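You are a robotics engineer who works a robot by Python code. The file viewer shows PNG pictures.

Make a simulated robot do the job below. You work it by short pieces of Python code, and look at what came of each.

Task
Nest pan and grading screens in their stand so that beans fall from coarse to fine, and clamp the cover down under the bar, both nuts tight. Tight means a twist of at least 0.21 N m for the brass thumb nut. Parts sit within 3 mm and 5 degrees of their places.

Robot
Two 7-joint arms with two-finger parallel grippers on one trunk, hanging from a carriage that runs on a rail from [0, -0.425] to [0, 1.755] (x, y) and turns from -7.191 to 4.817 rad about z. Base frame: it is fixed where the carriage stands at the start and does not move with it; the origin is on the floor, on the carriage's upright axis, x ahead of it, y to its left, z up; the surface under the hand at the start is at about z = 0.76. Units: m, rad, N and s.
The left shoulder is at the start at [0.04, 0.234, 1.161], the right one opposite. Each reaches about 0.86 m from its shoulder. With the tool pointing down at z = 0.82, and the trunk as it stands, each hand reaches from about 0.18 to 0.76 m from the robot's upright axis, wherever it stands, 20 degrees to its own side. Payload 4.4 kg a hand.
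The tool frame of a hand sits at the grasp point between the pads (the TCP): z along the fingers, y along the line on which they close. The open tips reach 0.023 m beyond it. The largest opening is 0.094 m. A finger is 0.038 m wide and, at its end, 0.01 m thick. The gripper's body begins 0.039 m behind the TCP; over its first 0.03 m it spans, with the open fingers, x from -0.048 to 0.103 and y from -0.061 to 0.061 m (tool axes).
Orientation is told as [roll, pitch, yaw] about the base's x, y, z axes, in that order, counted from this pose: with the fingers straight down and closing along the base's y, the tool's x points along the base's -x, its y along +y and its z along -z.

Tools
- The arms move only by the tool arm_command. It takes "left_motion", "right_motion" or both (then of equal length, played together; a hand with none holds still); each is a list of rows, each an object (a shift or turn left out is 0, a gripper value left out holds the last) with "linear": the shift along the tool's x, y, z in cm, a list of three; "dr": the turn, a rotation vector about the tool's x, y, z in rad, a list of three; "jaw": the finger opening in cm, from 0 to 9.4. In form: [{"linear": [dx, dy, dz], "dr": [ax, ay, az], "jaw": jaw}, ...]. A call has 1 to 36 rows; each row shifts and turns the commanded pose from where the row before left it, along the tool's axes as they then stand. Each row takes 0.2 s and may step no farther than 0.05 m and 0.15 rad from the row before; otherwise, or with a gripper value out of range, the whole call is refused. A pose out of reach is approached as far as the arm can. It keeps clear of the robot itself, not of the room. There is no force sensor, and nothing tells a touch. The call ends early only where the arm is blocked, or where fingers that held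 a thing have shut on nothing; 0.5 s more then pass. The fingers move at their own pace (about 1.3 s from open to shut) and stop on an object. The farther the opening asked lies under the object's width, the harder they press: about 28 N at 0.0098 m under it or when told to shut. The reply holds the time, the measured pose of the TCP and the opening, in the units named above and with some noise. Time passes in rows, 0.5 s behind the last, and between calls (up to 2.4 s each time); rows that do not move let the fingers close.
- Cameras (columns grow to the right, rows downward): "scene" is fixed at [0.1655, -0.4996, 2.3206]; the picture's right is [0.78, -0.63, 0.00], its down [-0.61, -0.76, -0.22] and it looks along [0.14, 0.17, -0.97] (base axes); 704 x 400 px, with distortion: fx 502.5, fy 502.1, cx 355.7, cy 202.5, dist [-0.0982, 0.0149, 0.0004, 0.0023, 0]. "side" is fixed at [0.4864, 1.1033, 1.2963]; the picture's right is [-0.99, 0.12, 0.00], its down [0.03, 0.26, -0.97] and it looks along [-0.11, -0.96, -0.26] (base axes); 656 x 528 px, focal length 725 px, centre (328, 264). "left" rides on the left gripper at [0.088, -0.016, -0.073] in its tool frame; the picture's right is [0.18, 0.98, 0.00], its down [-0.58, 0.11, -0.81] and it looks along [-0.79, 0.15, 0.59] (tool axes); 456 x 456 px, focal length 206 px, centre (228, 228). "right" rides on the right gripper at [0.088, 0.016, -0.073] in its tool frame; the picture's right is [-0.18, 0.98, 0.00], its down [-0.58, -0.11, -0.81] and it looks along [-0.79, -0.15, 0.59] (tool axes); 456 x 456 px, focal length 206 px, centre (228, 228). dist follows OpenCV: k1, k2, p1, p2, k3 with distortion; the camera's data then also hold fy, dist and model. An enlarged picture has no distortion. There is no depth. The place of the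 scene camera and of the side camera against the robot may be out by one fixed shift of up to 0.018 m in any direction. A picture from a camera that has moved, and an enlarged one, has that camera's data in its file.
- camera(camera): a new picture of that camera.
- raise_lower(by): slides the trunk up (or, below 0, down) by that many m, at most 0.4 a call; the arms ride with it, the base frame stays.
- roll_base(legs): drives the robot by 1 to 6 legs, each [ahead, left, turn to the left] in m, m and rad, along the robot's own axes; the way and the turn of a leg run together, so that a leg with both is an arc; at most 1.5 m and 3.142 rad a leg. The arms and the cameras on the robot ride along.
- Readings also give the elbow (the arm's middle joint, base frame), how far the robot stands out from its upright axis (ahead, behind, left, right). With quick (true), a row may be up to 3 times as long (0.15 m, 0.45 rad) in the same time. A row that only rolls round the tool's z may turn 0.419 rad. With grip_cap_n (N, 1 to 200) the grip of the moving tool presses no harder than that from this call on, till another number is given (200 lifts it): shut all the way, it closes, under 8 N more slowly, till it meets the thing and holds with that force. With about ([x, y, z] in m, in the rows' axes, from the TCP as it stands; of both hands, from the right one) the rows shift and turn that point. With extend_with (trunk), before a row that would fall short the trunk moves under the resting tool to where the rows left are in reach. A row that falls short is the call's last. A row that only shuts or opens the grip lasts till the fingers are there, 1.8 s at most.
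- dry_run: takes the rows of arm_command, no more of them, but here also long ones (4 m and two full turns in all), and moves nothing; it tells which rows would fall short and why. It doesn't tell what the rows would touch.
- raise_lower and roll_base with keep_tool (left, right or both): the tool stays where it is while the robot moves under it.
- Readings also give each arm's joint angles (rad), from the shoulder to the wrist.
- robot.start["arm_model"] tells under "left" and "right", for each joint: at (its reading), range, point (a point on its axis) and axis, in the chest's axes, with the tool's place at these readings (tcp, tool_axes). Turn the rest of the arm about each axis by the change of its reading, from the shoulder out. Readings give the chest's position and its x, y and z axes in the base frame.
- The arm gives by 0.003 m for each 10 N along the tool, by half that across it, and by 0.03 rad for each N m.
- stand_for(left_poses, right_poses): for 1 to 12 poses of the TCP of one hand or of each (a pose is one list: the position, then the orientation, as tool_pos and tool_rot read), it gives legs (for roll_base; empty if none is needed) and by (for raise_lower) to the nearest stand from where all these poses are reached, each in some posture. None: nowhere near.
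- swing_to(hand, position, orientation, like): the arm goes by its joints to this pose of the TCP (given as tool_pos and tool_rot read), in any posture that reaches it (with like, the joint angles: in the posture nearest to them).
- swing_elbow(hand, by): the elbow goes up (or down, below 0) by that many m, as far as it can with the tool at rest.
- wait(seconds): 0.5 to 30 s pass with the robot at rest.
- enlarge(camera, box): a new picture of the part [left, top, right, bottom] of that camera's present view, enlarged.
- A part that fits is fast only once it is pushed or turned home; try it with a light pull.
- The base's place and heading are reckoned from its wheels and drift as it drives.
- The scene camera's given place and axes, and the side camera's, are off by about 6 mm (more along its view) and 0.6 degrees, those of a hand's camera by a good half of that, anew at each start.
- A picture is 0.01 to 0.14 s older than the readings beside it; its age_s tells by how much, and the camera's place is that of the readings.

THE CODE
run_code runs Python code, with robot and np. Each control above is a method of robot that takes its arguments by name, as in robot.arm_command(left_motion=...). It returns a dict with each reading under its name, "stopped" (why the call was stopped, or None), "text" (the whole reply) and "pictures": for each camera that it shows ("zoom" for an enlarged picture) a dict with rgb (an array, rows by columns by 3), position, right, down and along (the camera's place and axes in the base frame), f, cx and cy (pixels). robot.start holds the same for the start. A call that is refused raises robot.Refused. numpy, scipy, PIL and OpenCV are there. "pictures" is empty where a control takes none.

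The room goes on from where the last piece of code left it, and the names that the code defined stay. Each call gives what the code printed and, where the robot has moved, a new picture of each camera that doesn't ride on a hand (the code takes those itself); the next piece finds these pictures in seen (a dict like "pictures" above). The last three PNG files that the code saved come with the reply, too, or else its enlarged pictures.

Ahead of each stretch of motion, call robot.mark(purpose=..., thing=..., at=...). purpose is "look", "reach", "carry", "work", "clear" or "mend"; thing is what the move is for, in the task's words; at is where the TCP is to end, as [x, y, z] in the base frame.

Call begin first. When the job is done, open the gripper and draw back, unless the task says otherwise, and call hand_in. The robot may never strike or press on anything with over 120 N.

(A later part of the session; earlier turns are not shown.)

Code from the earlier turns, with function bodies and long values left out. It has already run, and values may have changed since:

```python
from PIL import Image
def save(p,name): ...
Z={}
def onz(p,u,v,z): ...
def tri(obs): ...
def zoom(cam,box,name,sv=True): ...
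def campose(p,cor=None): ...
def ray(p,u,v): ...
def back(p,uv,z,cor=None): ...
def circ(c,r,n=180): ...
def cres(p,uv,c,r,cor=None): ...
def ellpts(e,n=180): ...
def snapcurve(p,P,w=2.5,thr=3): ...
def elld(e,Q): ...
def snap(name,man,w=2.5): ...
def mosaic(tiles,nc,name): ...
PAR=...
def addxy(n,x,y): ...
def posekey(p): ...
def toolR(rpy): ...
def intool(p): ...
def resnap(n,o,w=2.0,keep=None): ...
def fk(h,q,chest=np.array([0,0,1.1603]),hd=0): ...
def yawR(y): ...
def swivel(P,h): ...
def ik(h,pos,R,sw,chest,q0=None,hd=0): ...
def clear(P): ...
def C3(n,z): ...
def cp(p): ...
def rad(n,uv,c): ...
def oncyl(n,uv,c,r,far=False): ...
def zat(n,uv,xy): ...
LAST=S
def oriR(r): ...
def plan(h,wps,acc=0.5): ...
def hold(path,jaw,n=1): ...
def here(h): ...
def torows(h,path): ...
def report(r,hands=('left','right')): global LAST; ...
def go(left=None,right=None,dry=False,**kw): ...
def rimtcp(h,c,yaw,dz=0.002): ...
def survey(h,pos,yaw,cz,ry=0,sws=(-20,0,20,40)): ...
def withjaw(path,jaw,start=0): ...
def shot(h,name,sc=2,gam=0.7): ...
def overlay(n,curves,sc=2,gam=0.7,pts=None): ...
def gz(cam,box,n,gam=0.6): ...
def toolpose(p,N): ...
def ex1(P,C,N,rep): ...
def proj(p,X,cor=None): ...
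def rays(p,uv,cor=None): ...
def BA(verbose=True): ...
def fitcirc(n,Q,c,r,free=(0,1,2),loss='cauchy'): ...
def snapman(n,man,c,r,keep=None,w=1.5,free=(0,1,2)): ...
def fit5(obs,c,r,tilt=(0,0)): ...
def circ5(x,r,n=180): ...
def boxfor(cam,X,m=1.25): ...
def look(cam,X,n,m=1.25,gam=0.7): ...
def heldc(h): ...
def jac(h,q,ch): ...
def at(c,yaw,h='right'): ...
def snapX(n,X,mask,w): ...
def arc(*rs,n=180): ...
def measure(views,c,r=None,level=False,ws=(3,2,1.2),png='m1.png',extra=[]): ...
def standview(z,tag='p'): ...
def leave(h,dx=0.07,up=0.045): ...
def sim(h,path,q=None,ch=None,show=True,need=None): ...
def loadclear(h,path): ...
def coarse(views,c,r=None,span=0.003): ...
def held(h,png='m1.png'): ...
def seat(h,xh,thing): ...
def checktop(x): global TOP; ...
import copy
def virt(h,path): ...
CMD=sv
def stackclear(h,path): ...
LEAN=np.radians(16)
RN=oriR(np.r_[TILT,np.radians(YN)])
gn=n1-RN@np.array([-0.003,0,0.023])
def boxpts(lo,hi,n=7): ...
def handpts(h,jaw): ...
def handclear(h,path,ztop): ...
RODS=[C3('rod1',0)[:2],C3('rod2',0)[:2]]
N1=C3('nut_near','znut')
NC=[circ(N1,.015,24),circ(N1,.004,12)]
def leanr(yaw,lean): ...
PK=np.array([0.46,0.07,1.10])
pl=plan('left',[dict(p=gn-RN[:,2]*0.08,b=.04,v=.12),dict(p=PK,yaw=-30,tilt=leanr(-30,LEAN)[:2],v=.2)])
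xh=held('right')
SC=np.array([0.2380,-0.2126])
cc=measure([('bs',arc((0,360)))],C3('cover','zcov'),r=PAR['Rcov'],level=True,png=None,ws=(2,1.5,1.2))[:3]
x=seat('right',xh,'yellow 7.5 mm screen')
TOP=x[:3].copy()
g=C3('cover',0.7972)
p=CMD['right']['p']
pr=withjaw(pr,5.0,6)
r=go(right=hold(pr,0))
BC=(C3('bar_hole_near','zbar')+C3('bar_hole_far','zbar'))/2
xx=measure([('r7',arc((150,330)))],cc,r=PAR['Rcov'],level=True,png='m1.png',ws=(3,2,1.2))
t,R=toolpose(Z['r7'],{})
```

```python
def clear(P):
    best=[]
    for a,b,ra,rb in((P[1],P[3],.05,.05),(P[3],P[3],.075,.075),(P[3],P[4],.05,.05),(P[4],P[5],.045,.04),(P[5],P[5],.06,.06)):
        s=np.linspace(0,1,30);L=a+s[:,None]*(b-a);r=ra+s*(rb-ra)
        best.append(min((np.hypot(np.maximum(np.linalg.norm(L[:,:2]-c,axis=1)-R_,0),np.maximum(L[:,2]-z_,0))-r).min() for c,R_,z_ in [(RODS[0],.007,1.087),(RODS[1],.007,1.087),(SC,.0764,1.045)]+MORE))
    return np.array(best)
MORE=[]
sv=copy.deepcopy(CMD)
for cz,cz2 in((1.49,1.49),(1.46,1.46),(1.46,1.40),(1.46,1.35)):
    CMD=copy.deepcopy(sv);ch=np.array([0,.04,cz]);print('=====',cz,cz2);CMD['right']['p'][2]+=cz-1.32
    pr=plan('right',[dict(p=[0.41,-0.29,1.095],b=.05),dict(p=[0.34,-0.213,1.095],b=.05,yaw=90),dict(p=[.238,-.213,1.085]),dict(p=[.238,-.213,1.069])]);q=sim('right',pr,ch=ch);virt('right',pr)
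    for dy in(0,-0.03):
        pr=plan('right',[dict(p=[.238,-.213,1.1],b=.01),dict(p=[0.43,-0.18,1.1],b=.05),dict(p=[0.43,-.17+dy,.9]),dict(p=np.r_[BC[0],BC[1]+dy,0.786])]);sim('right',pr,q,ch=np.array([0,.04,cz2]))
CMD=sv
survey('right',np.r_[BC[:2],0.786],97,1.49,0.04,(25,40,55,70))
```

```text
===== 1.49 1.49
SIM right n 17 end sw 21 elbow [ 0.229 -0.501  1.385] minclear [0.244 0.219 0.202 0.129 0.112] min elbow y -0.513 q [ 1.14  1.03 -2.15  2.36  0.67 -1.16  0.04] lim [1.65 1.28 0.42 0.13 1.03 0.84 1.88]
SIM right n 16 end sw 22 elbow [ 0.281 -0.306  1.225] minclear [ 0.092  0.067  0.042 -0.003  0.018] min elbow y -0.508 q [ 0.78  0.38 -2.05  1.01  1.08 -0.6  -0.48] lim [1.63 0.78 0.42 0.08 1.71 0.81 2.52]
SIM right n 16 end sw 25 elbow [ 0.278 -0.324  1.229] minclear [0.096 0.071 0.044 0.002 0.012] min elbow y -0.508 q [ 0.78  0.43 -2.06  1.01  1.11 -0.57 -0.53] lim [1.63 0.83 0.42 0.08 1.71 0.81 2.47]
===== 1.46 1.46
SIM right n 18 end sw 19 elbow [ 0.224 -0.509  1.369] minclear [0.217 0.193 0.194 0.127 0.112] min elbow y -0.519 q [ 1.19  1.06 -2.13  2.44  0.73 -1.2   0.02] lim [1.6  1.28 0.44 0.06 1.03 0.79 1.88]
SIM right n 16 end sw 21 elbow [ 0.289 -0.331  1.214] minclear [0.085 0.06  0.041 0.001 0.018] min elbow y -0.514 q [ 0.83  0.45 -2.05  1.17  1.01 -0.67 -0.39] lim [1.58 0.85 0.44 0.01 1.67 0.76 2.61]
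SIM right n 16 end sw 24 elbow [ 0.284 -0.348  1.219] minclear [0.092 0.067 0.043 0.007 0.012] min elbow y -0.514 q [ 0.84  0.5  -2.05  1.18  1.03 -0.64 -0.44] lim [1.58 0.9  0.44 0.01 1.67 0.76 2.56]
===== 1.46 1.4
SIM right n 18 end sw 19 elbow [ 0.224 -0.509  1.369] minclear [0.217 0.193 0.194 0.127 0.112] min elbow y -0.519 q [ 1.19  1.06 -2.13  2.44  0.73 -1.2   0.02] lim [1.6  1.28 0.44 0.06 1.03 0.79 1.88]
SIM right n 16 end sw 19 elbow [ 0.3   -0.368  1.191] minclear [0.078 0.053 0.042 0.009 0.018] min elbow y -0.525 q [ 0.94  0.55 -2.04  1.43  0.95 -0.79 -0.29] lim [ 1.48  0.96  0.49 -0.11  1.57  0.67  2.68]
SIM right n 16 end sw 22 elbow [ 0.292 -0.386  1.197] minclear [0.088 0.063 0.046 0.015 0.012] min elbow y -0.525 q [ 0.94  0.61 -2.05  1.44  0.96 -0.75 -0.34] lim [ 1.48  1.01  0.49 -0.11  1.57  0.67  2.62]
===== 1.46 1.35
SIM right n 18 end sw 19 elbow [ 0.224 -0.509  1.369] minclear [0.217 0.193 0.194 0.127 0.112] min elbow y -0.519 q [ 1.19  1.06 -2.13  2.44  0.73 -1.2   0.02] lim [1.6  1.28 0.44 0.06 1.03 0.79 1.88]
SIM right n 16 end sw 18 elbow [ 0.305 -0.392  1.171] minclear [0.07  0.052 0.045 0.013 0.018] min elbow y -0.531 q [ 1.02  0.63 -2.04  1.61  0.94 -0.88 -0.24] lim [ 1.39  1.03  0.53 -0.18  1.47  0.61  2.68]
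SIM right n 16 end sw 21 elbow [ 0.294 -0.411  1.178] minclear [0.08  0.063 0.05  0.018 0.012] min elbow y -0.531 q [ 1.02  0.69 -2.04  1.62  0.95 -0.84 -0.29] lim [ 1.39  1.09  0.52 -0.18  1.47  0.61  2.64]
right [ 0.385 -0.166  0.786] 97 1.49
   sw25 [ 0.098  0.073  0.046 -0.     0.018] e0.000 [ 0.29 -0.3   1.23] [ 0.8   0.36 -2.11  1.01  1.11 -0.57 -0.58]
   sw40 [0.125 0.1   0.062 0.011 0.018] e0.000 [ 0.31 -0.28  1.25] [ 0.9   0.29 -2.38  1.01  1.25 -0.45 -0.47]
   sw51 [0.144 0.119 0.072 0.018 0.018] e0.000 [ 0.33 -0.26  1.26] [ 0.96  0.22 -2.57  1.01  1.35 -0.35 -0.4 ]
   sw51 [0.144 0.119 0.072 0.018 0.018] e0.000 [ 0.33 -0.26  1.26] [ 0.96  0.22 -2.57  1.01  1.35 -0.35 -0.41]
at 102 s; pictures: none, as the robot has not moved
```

```python
TOP=np.array([0.2380,-0.2132,1.0384])
zc=TOP[2]+0.004+0.0254
robot.mark(purpose='carry',thing='cover',at=[float(TOP[0]),float(TOP[1]),float(zc)])
z0=LAST['chest position'][2]
r=robot.raise_lower(by=0.17,keep_tool='left');CMD['right']['p'][2]+=0.17;report(r)
pr=plan('right',[dict(p=[0.41,-0.29,zc+.028],b=.05),dict(p=[0.345,-0.2125,zc+.028],b=.05,yaw=90),dict(p=[.2372,-.2115,zc+.016],v=.13)])
sim('right',pr,need=0.024)
C=np.array([p for p,_,_ in pr]);print('cover to rods',min(np.linalg.norm(C[:,:2]-c,axis=1).min() for c in RODS)-0.083,'to stack',np.maximum(np.linalg.norm(C[:,:2]-TOP[:2],axis=1)-0.153,C[:,2]-0.036-TOP[2]).min())
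r=go(right=pr)
c=CMD['right']['p']+oriR(CMD['right']['r'])@[0.0009,0,0.0254];standview(c[2]);shot('right','r8')
mosaic([overlay(n,[circ(c,PAR['Rcov'],60)],1) for n in('pside','pscene','r8')],2,'m1.png')
```

```text
t 104.9 stopped None chest [-0.0001, 0.0399, 1.4924] out [0.556, 0.094, 0.425, 0.671]
left pos [0.4597, 0.0688, 1.1] err mm [-0.3 -1.2  0. ] rot [-0.002, -0.283, -0.529] yawcmd -0.524 grip 0.0284 
   q [1.035, 0.436, -1.595, 1.808, 0.812, -1.272, 0.929] elbow [0.3421, 0.4051, 1.3092] sw -12 rodclear [0.494 0.49  0.429 0.275 0.255]
right pos [0.5005, -0.5418, 0.9679] err mm [0.4 0.1 0.7] rot [0.0, 0.001, 0.962] yawcmd 0.960 grip 0.0309 
   q [0.993, 0.841, -1.822, 0.672, 1.902, -0.85, -1.208] elbow [0.2619, -0.4548, 1.3356] sw 33 rodclear [0.234 0.209 0.227 0.235 0.284]
SIM right n 18 end sw 21 elbow [ 0.235 -0.501  1.398] minclear [0.245 0.22  0.214 0.143 0.124] min elbow y -0.511 q [ 1.2   1.02 -2.19  2.4   0.69 -1.16  0.06] lim [1.61 1.27 0.38 0.12 0.99 0.85 1.87]
cover to rods 0.01775864113967035 to stack 0.009400000000000075
t 108.8 stopped None chest [-0.0006, 0.0387, 1.4896] out [0.497, 0.094, 0.425, 0.619]
right pos [0.2377, -0.2122, 1.0842] err mm [ 0.5 -0.7  0.4] rot [-0.003, -0.001, 1.574] yawcmd 1.571 grip 0.0309 
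   q [1.194, 1.038, -2.173, 2.407, 0.688, -1.171, 0.049] elbow [0.2301, -0.5042, 1.3948] sw 21 rodclear [0.302 0.284 0.214 0.142 0.125]
at 109 s; pictures: scene, side, m1.png
```

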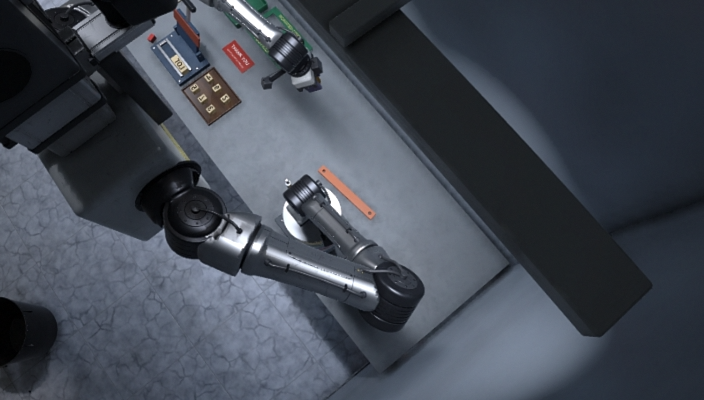

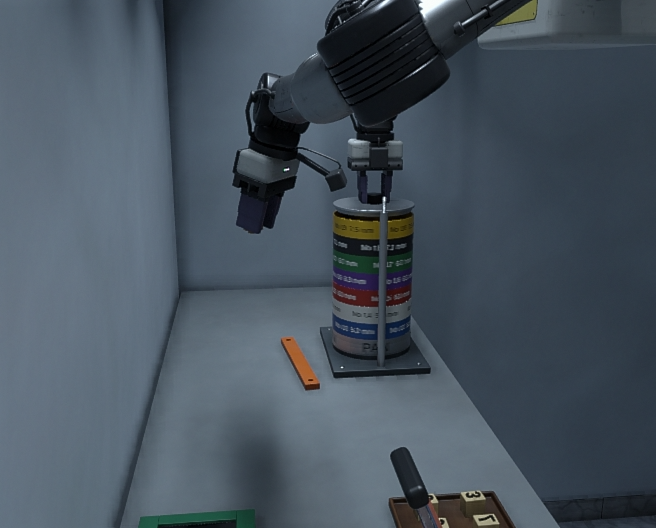

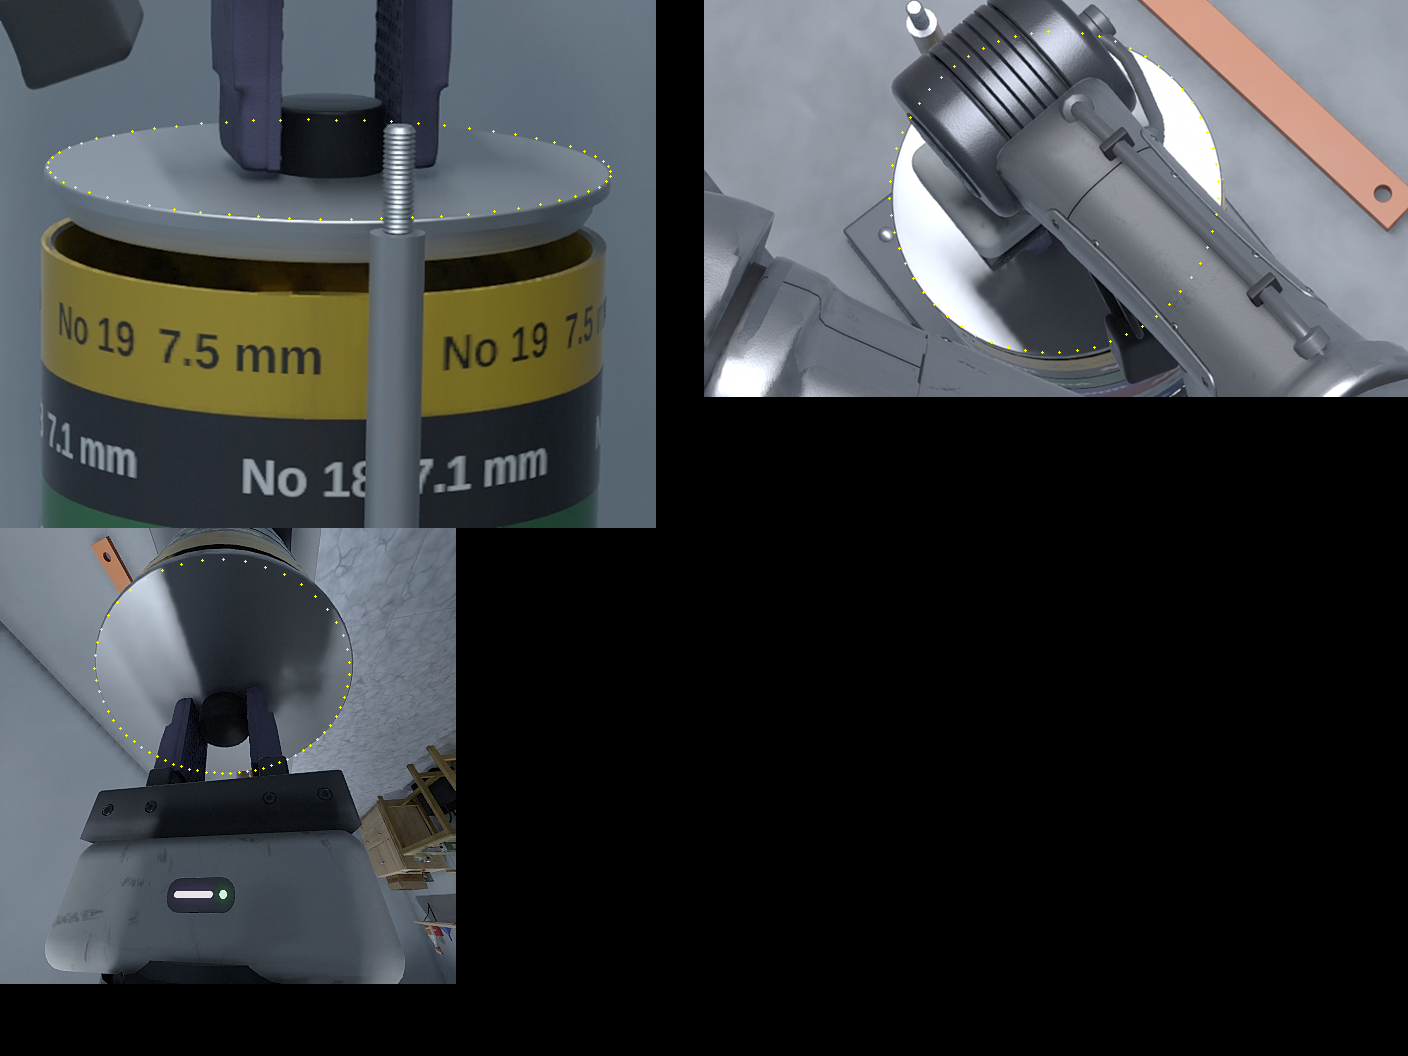

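```python
VC=[('pside',arc((0,360))),('pscene',arc((-35,15),(125,215)))]
xh=measure(VC,c+[0.0003,0,-0.0003],r=PAR['Rcov'],ws=(2,1.5,1.2),png=None)
d=np.r_[np.array([0.2378,-0.2130])-xh[:2],TOP[2]+0.004-0.0015-xh[2]];print(d);assert abs(d[:2]).max()<0.002
p=CMD['right']['p'];go(right=plan('right',[dict(p=p+d*[1,1,.35],v=.05,b=.003),dict(p=p+d,v=.035)]))
standview(1.0424);xc=measure(VC,[0.238,-0.213,1.0424],r=PAR['Rcov'],ws=(2,1.5,1.2),png=None)
mosaic([overlay(n,[],1) for n in('pside','pscene')]+[look('side',circ([.238,-.16,1.06],.035),'t1',1.0,.5)],2,'m1.png')
```

```text
fit [ 0.2375 -0.2141  1.0577  0.0014 -0.0032] med res 0.23 [125, 70]
[ 0.0003  0.0011 -0.0168]
t 109.7 stopped None chest [0.0, 0.0405, 1.4911] out [0.497, 0.094, 0.425, 0.614]
right pos [0.2369, -0.2112, 1.0689] err mm [-0.6 -0.8  1.9] rot [-0.001, -0.001, 1.574] yawcmd 1.571 grip 0.0309 
   q [1.175, 1.009, -2.192, 2.361, 0.661, -1.14, 0.065] elbow [0.236, -0.499, 1.389] sw 22 rodclear [0.294 0.274 0.203 0.13  0.111]
fit [ 0.2383 -0.2131  1.042   0.0004 -0.0004] med res 0.30 [119, 70]
at 110 s; pictures: scene, side, m1.png
```

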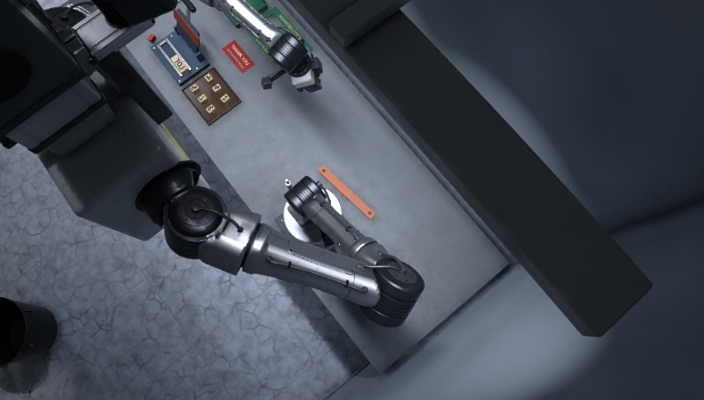

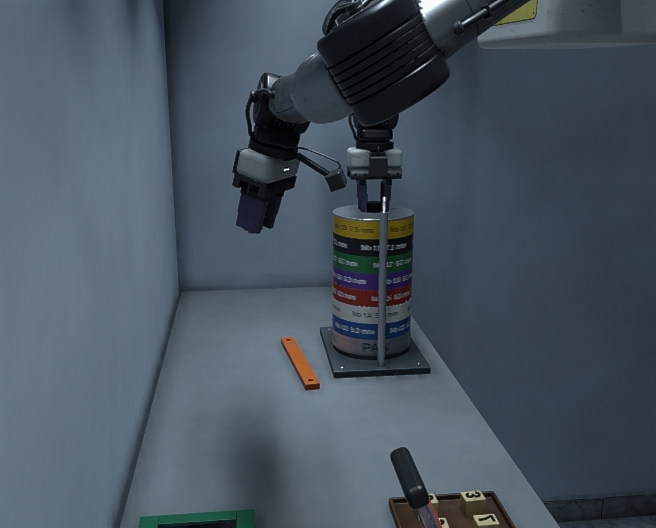

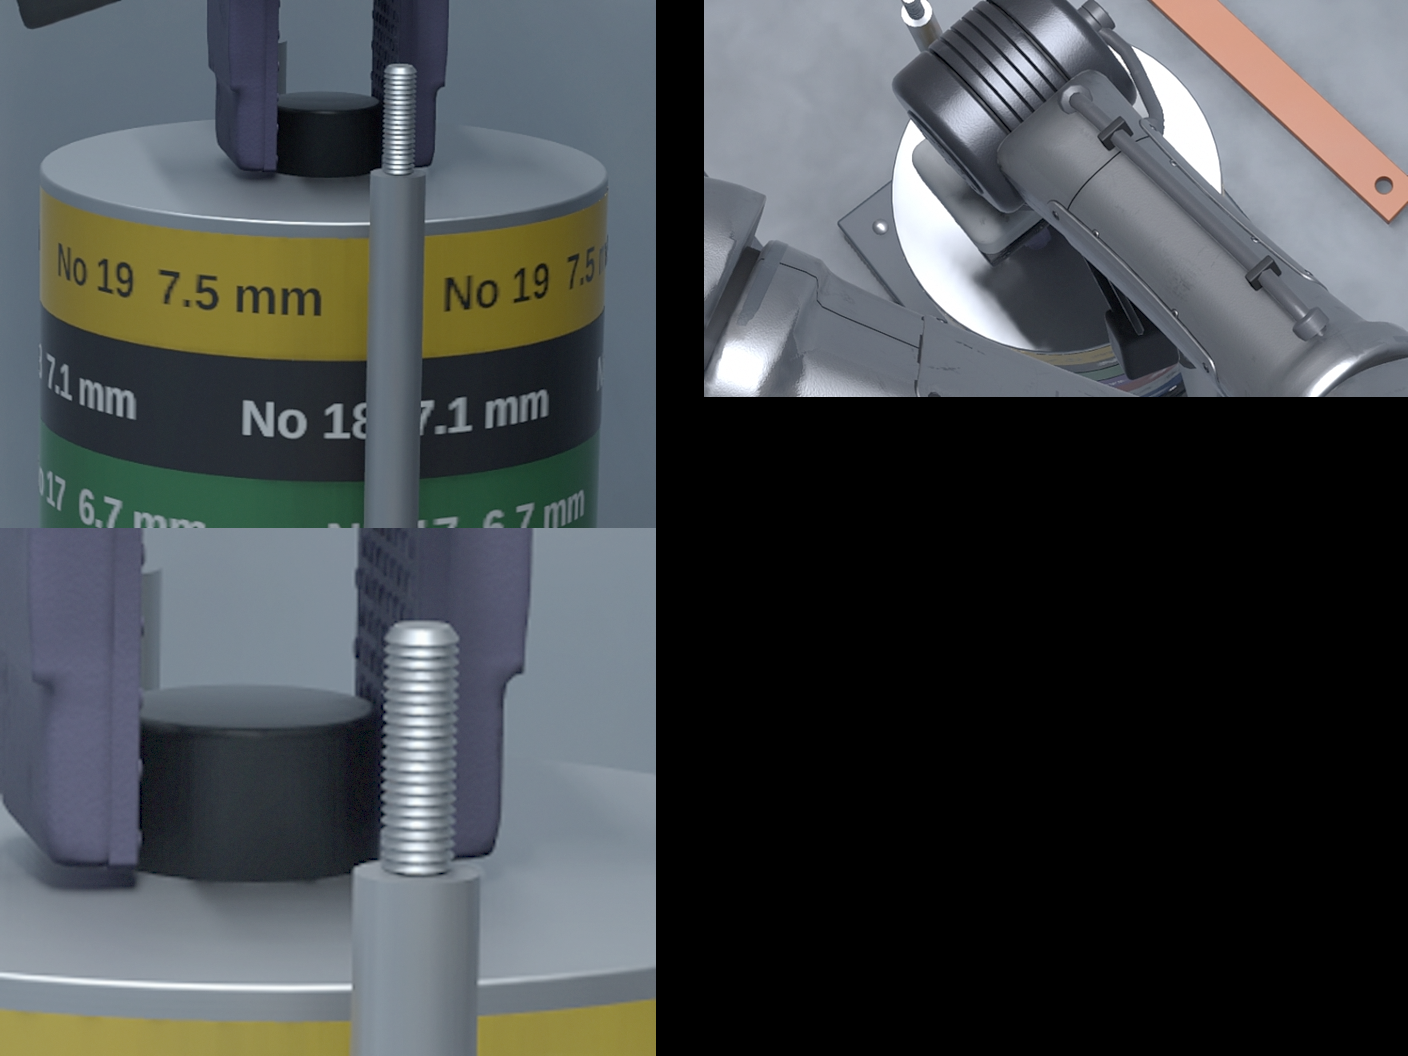

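```python
u=C3('bar_hole_far',0)-C3('bar_hole_near',0);HL=np.linalg.norm(u);u/=HL;YBAR=np.degrees(np.arctan2(u[1],u[0]))+180;nn=np.array([-u[1],u[0],0]);print(HL,YBAR,nn)
gb=np.r_[BC[:2],0.7865]+0.026*u+0.024*nn
robot.mark(purpose='clear',thing='cover',at=[float(v) for v in CMD['right']['p']])
go(right=hold([here('right')],5.0)[1:])
p=CMD['right']['p']
pr=plan('right',[dict(p=p+[0,0,.034],b=.012,v=.12),dict(p=[0.435,-0.195,p[2]+.036],b=0.08),dict(p=gb+[0.012,0,.13],yaw=YBAR,b=0.05),dict(p=gb+[0,0,.04],v=.13)])
pr=withjaw(pr,9.2,5)
sim('right',pr+[(gb,pr[-1][1],9.2)],need=0.012);handclear('right',pr,1.06)
robot.mark(purpose='reach',thing='bar',at=[float(v) for v in gb])
r=go(right=pr)
shot('right','r9');H=[circ(C3('bar_hole_far','zbar'),.0053,12),circ(C3('bar_hole_near','zbar'),.0053,8)]
mosaic([overlay('r9',H),look('side',[[.45,-.2,.75],[.2,-.2,1.15]],'t1',1.1)],2,'m1.png')
```

```text
0.2037022750532621 97.19325654548207 [0.9921 0.1252 0.    ]
t 110.5 stopped None chest [0.0, 0.0406, 1.491] out [0.497, 0.094, 0.425, 0.614]
right pos [0.2377, -0.2111, 1.0661] err mm [ 0.2 -0.7 -0.9] rot [-0.001, 0.001, 1.574] yawcmd 1.571 grip 0.0502 
   q [1.173, 1.007, -2.194, 2.36, 0.661, -1.138, 0.065] elbow [0.2382, -0.4956, 1.3883] sw 22 rodclear [0.294 0.274 0.202 0.129 0.11 ]
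SIM right n 16 end sw 27 elbow [ 0.289 -0.3    1.23 ] minclear [0.1   0.075 0.053 0.018 0.039] min elbow y -0.503 q [ 0.8   0.36 -2.09  0.9   1.28 -0.55 -0.78] lim [1.59 0.76 0.38 0.09 1.59 0.83 2.22]
hand to rods/stack mm [[38, 58, 62, 65, 86, 99, 128, 136, 134, 132, 129, 126, 123, 120, 119], [-6, 14, 18, 19, 19, 17, 41, 56, 55, 52, 50, 46, 43, 40, 38]]
t 113.9 stopped None chest [-0.0016, 0.0399, 1.4906] out [0.497, 0.094, 0.425, 0.458]
right pos [0.4119, -0.189, 0.8273] err mm [-0.3  0.1  0.8] rot [0.002, -0.001, 1.7] yawcmd 1.696 grip 0.0925 
   q [0.892, 0.454, -2.1, 1.127, 1.155, -0.627, -0.634] elbow [0.3013, -0.3336, 1.2629] sw 26 rodclear [0.132 0.107 0.082 0.033 0.038]
at 114 s; pictures: scene, side, m1.png
```

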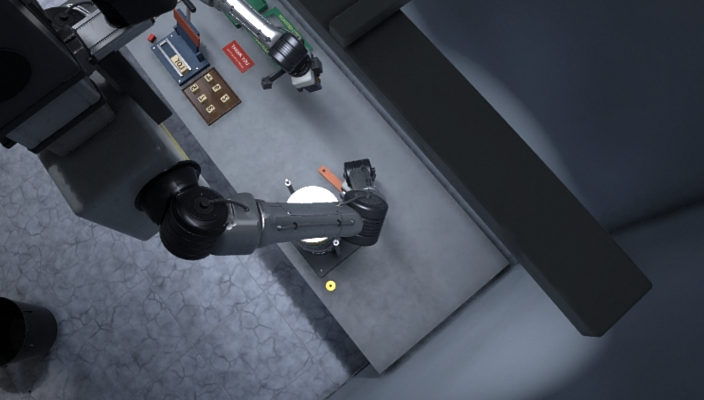

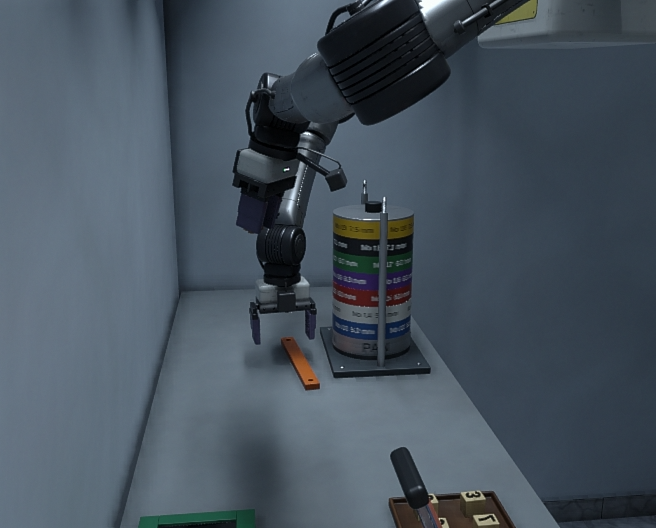

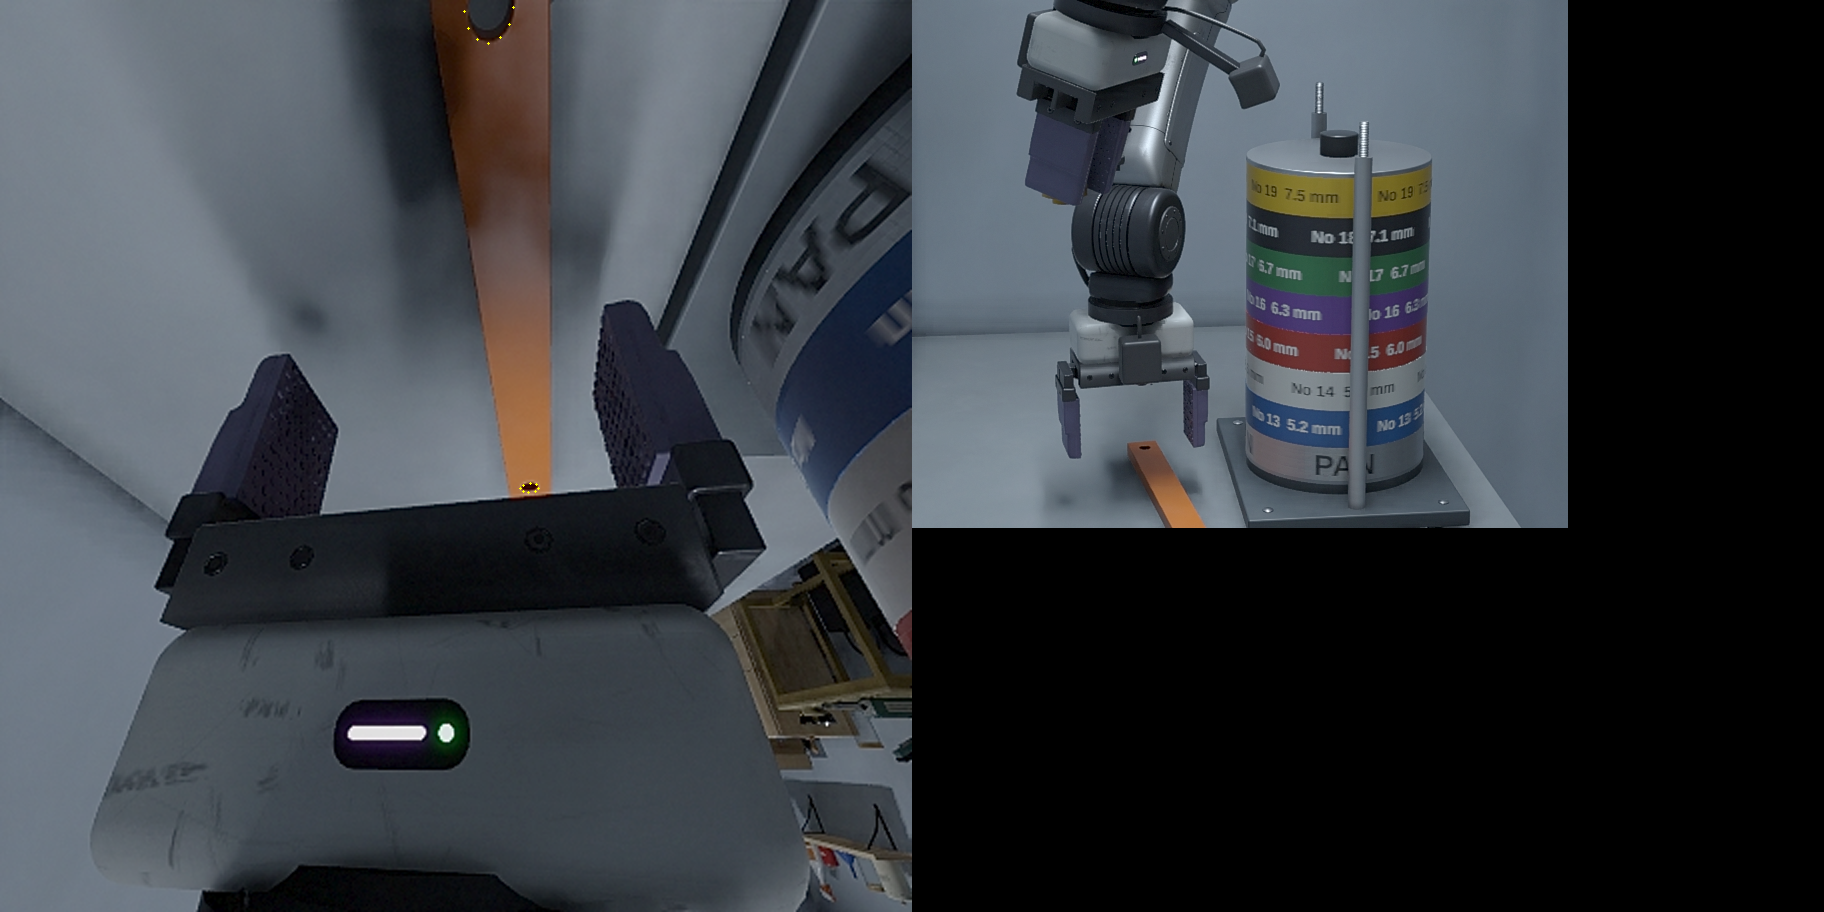

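```python
gb=np.r_[BC[:2],0.7862]+0.029*u+0.021*nn
r=go(right=hold(plan('right',[dict(p=gb,v=.07)]),0))
shot('right','r10');gz('right',[160,0,280,120],'r10z')
Hc=[np.r_[gb[:2],PAR['zbar']]+(s*HL/2-0.029)*u for s in(1,-1)];H=[circ(c,.0053,12) for c in Hc]
look('side',np.concatenate(H),'t1',1.6);look('scene',circ(Hc[1],.05),'t2')
mosaic([overlay('r10',H,1),overlay('r10z',H,1),overlay('t1',H,1),overlay('t2',H,1)],2,'m1.png')
```

```text
t 116.4 stopped None chest [-0.0016, 0.0399, 1.4906] out [0.497, 0.094, 0.425, 0.426]
right pos [0.4097, -0.1929, 0.7858] err mm [ 0.1 -0.4 -0.4] rot [0.002, -0.003, 1.702] yawcmd 1.696 grip 0.0255 
   q [0.792, 0.374, -2.065, 0.904, 1.262, -0.564, -0.801] elbow [0.2853, -0.3048, 1.2285] sw 26 rodclear [0.097 0.072 0.051 0.015 0.035]
at 116 s; pictures: scene, side, m1.png
```

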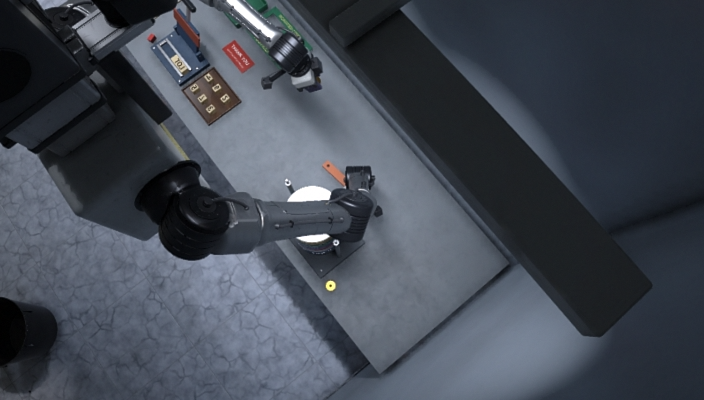

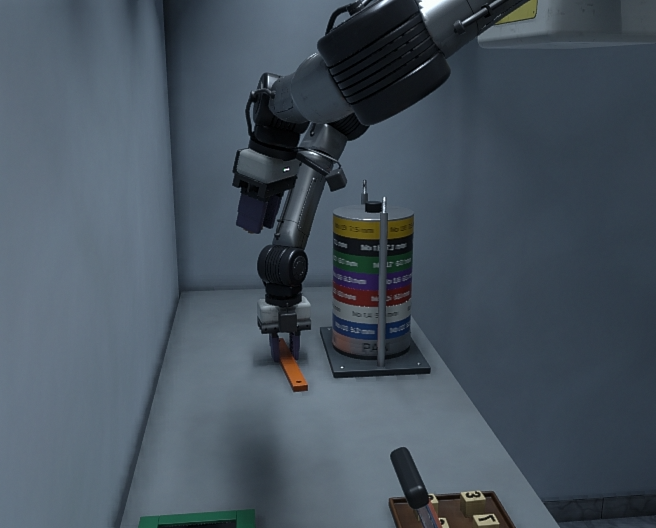

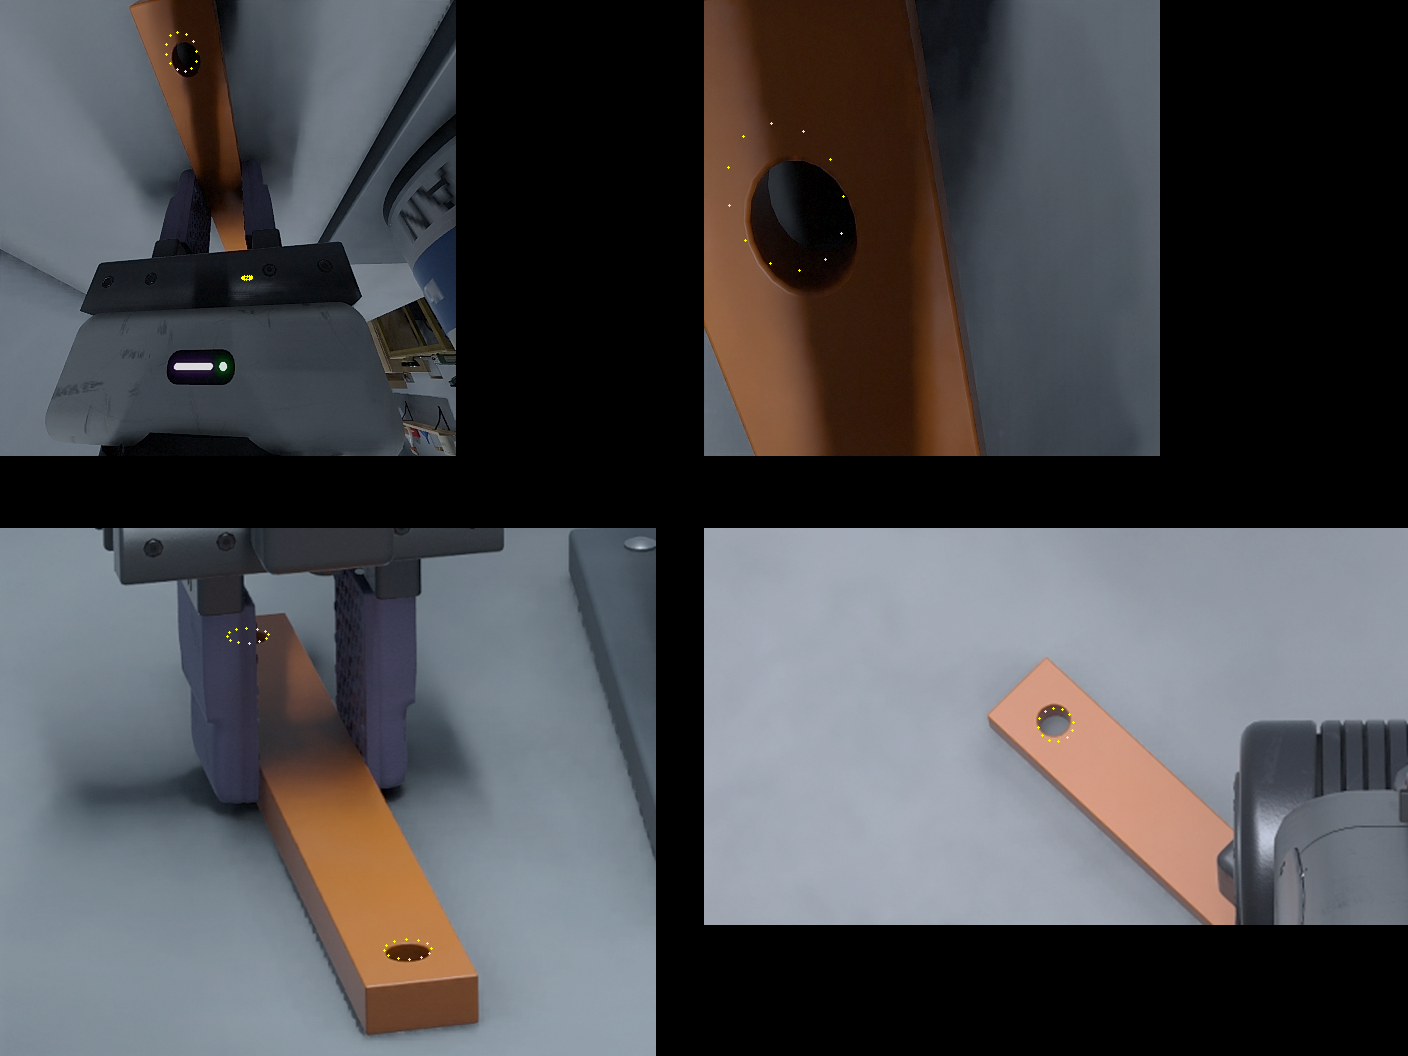

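```python
hn,e=tri([(Z['t1'],408,424.5),(Z['t2'],349.5,193)]);p,R=CMD['right']['p'],oriR(CMD['right']['r']);hnT=R.T@(hn-p);print(hn,e,hnT)
Q=np.array([(793,158),(760,176),(747,215),(762,265),(805,295),(845,276),(859,240),(840,185)])-[704,0.]
c,_=fitcirc('r10z',Q,Hc[0],0.0053,(0,1),'linear');t,Rr=toolpose(Z['r10z'],{});hfT=Rr.T@(c-t);print(c,hfT,_)
XH2=0.0713
tb=np.r_[RODS[1]+[-0.0003,XH2+0.0005],1.120]
pr=plan('right',[dict(p=p+[0.005,0,.1],b=.04,v=.16),dict(p=[0.39,-0.23,1.126],b=.075,v=.2),dict(p=tb+[0,0,.002],yaw=89.7,v=.14)])
sim('right',pr,need=0.012);print(np.array([q for q,_,_ in pr])[-9:])
robot.mark(purpose='carry',thing='bar',at=[float(tb[0]),float(tb[1]),1.085])
r=go(right=pr)
def barviews():
    p,R=CMD['right']['p'],oriR(CMD['right']['r']);Hc=[p+R@[x,0,0.0142] for x in(XH2,XH2-HL)];H=[circ(c,.0053,12) for c in Hc]+[circ(np.r_[c,1.087],.004,8) for c in RODS]
    gz('right',[150,5,230,85],'bz');look('side',np.r_[circ(Hc[0],.02),circ(Hc[1]-[0,0,.03],.02)],'b1',1.1);look('scene',circ(Hc[1],.05),'b2');look('scene',circ(Hc[0],.05),'b3')
    mosaic([overlay('bz',H,1,.45),overlay('b1',H,1),overlay('b2',H,1),overlay('b3',H,1)],2,'m1.png');return Hc
Hc=barviews();print(Hc)
```

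```text
[ 0.3933 -0.0612  0.7719] [np.float64(3.4117292444503603e-06), np.float64(3.411729244398647e-06)] [-0.1323 -0.0003  0.0143]
[ 0.4177 -0.2625  0.772 ] [0.0707 0.0003 0.0136] [-1.1401 -2.356  -1.6574 -1.6184 -1.7492 -3.7505 -0.8053 -1.7965]
SIM right n 16 end sw 22 elbow [ 0.191 -0.532  1.429] minclear [0.105 0.08  0.061 0.02  0.037] min elbow y -0.532 q [ 1.29  1.19 -2.17  2.48  0.78 -1.18 -0.08] lim [1.56 0.8  0.4  0.04 1.64 0.83 2.26]
[[ 0.399  -0.2163  1.0381]
 [ 0.3931 -0.2223  1.0753]
 [ 0.3762 -0.2281  1.1049]
 [ 0.3502 -0.2326  1.1203]
 [ 0.323  -0.2356  1.1242]
 [ 0.2969 -0.2378  1.1236]
 [ 0.2708 -0.24    1.1229]
 [ 0.2465 -0.242   1.1222]
 [ 0.2375 -0.2428  1.122 ]]
t 120.1 stopped None chest [-0.0016, 0.0399, 1.4902] out [0.496, 0.094, 0.425, 0.646]
right pos [0.2379, -0.2434, 1.1222] err mm [ 0.4 -0.6  0.2] rot [0.001, 0.001, 1.563] yawcmd 1.566 grip 0.0254 
   q [1.262, 1.201, -2.133, 2.48, 0.784, -1.192, -0.091] elbow [0.1874, -0.5334, 1.4253] sw 21 rodclear [0.336 0.328 0.257 0.167 0.147]
[array([ 0.2371, -0.3141,  1.1078]), array([ 0.2382, -0.1104,  1.1078])]
at 120 s; pictures: scene, side, m1.png
```

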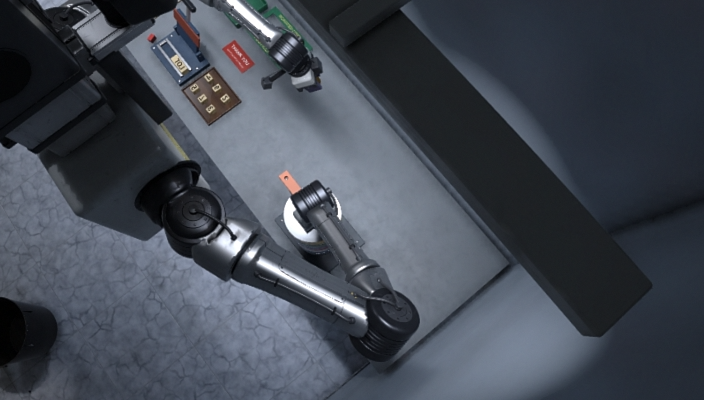

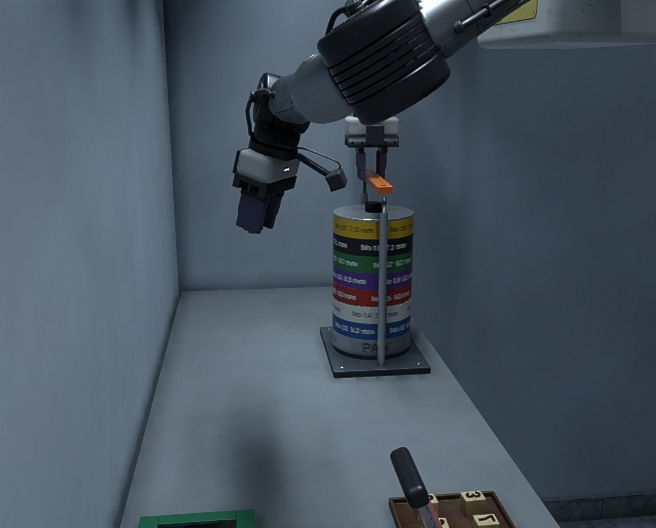

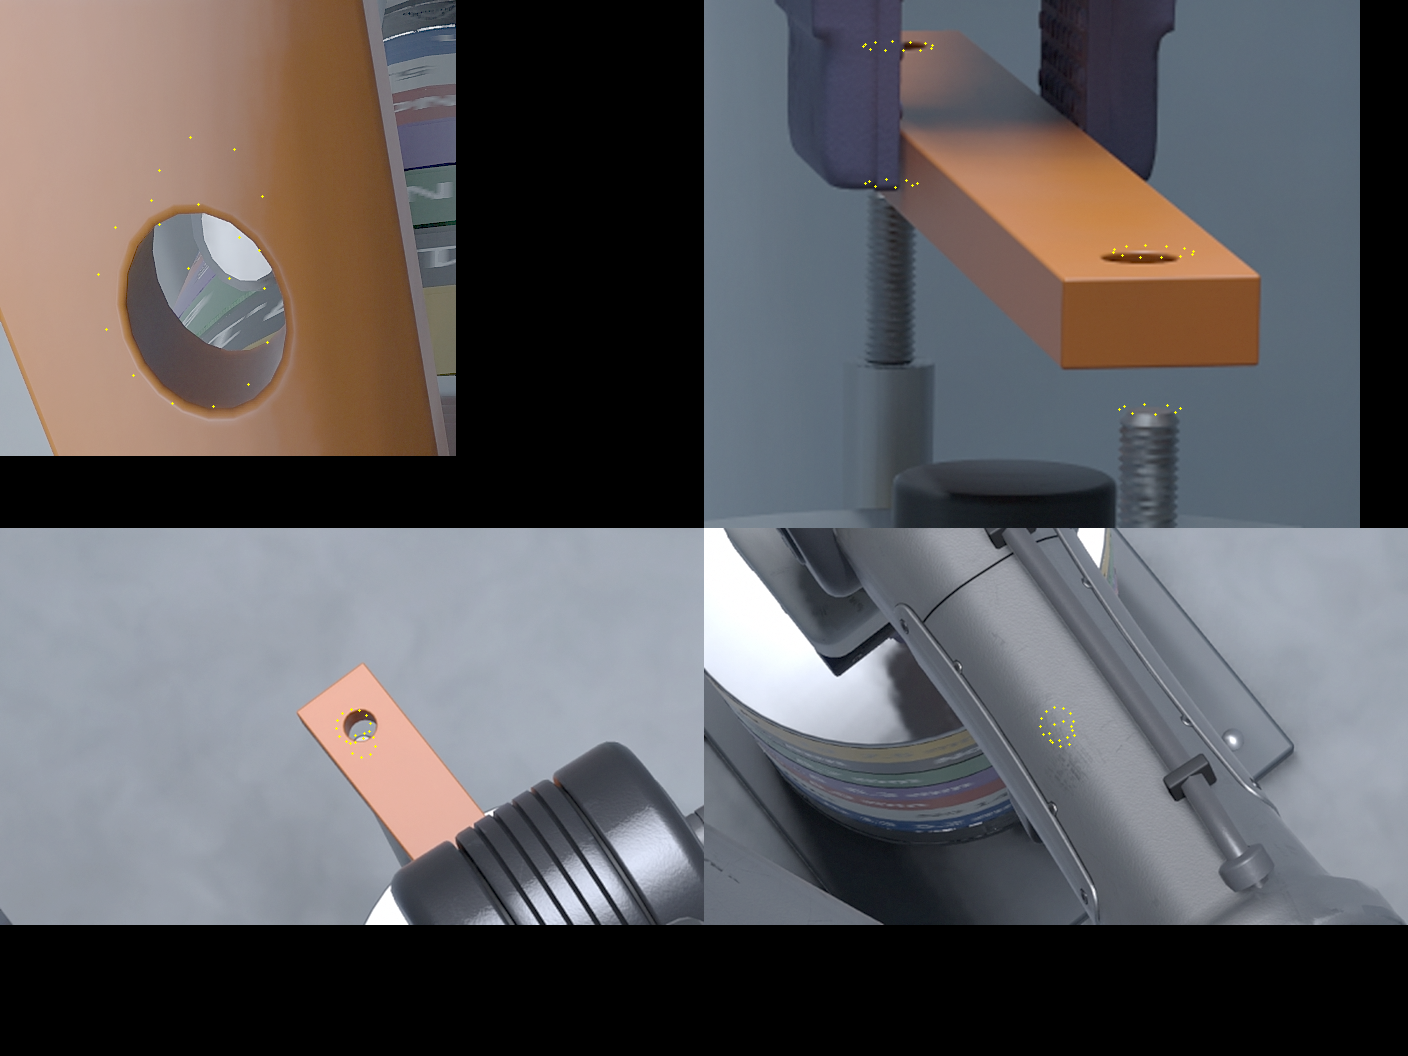

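```python
h1,e=tri([(Z['b1'],436.5,257.5),(Z['b2'],360,197)]);print('hole1',h1,e,'rod1',RODS[0],'stud1 x by side',(lambda o,d:o+d[0]*(RODS[0][1]-o[1])/d[0,1])(*rays(Z['b1'],[445,411])))
def circfit(W):
    A=np.c_[2*W[:,:2],np.ones(len(W))];s=np.linalg.lstsq(A,(W[:,:2]**2).sum(1),rcond=None)[0];return s[:2],np.sqrt(s[2]+s[:2]@s[:2])
t,Rr=toolpose(Z['bz'],{});dzp=t[2]-CMD['right']['p'][2];print(t-CMD['right']['p'])
for dz in(0,):
    a=circfit(back(Z['bz'],[(190,211),(150,228),(126,295),(145,365),(215,409),(265,390),(286,325),(268,262)],t[2]-0.0146));print('hole top',a)
    b=circfit(back(Z['bz'],[(153,240),(160,285),(183,325),(235,351),(275,340)],t[2]-0.0242));print('hole bottom',b)
    s=circfit(back(Z['bz'],[(202,215),(206,243),(225,268),(250,281),(272,276)],t[2]-0.035));print('stud top',s)
    s2=circfit(back(Z['bz'],[(191,215),(196,246),(216,276),(250,293),(278,288)],t[2]-0.036));print('stud outer',s2)
```

```text
hole1 [ 0.2399 -0.1111  1.107 ] [np.float64(0.00016629991075371167), np.float64(0.00016629991075371635)] rod1 [ 0.2381 -0.1107] stud1 x by side [ 0.2382 -0.1107  1.0868]
[-0.001  -0.0002  0.0006]
hole top (array([ 0.2358, -0.3135]), np.float64(0.005038987894275314))
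hole bottom (array([ 0.2353, -0.3139]), np.float64(0.005049777719221876))
stud top (array([ 0.2353, -0.3135]), np.float64(0.003345941332523142))
stud outer (array([ 0.2354, -0.3133]), np.float64(0.004183521703776527))
at 120 s; pictures: none, as the robot has not moved
```

```python
r=go(right=plan('right',[dict(d=[-0.0010,0.0003,-0.008],yaw=89.7+0.41,v=.04)]))
Hc=barviews();print(Hc)
```

```text
t 120.9 stopped None chest [-0.0016, 0.0399, 1.4902] out [0.497, 0.094, 0.425, 0.644]
right pos [0.2375, -0.2425, 1.1138] err mm [ 1.  -0.  -0.2] rot [0.0, 0.003, 1.574] yawcmd 1.573 grip 0.0254 
   q [1.241, 1.187, -2.138, 2.463, 0.763, -1.18, -0.091] elbow [0.1905, -0.5315, 1.4229] sw 22 rodclear [0.332 0.323 0.251 0.159 0.139]
[array([ 0.2366, -0.3138,  1.0998]), array([ 0.2362, -0.1101,  1.0998])]
at 121 s; pictures: scene, side, m1.png
```

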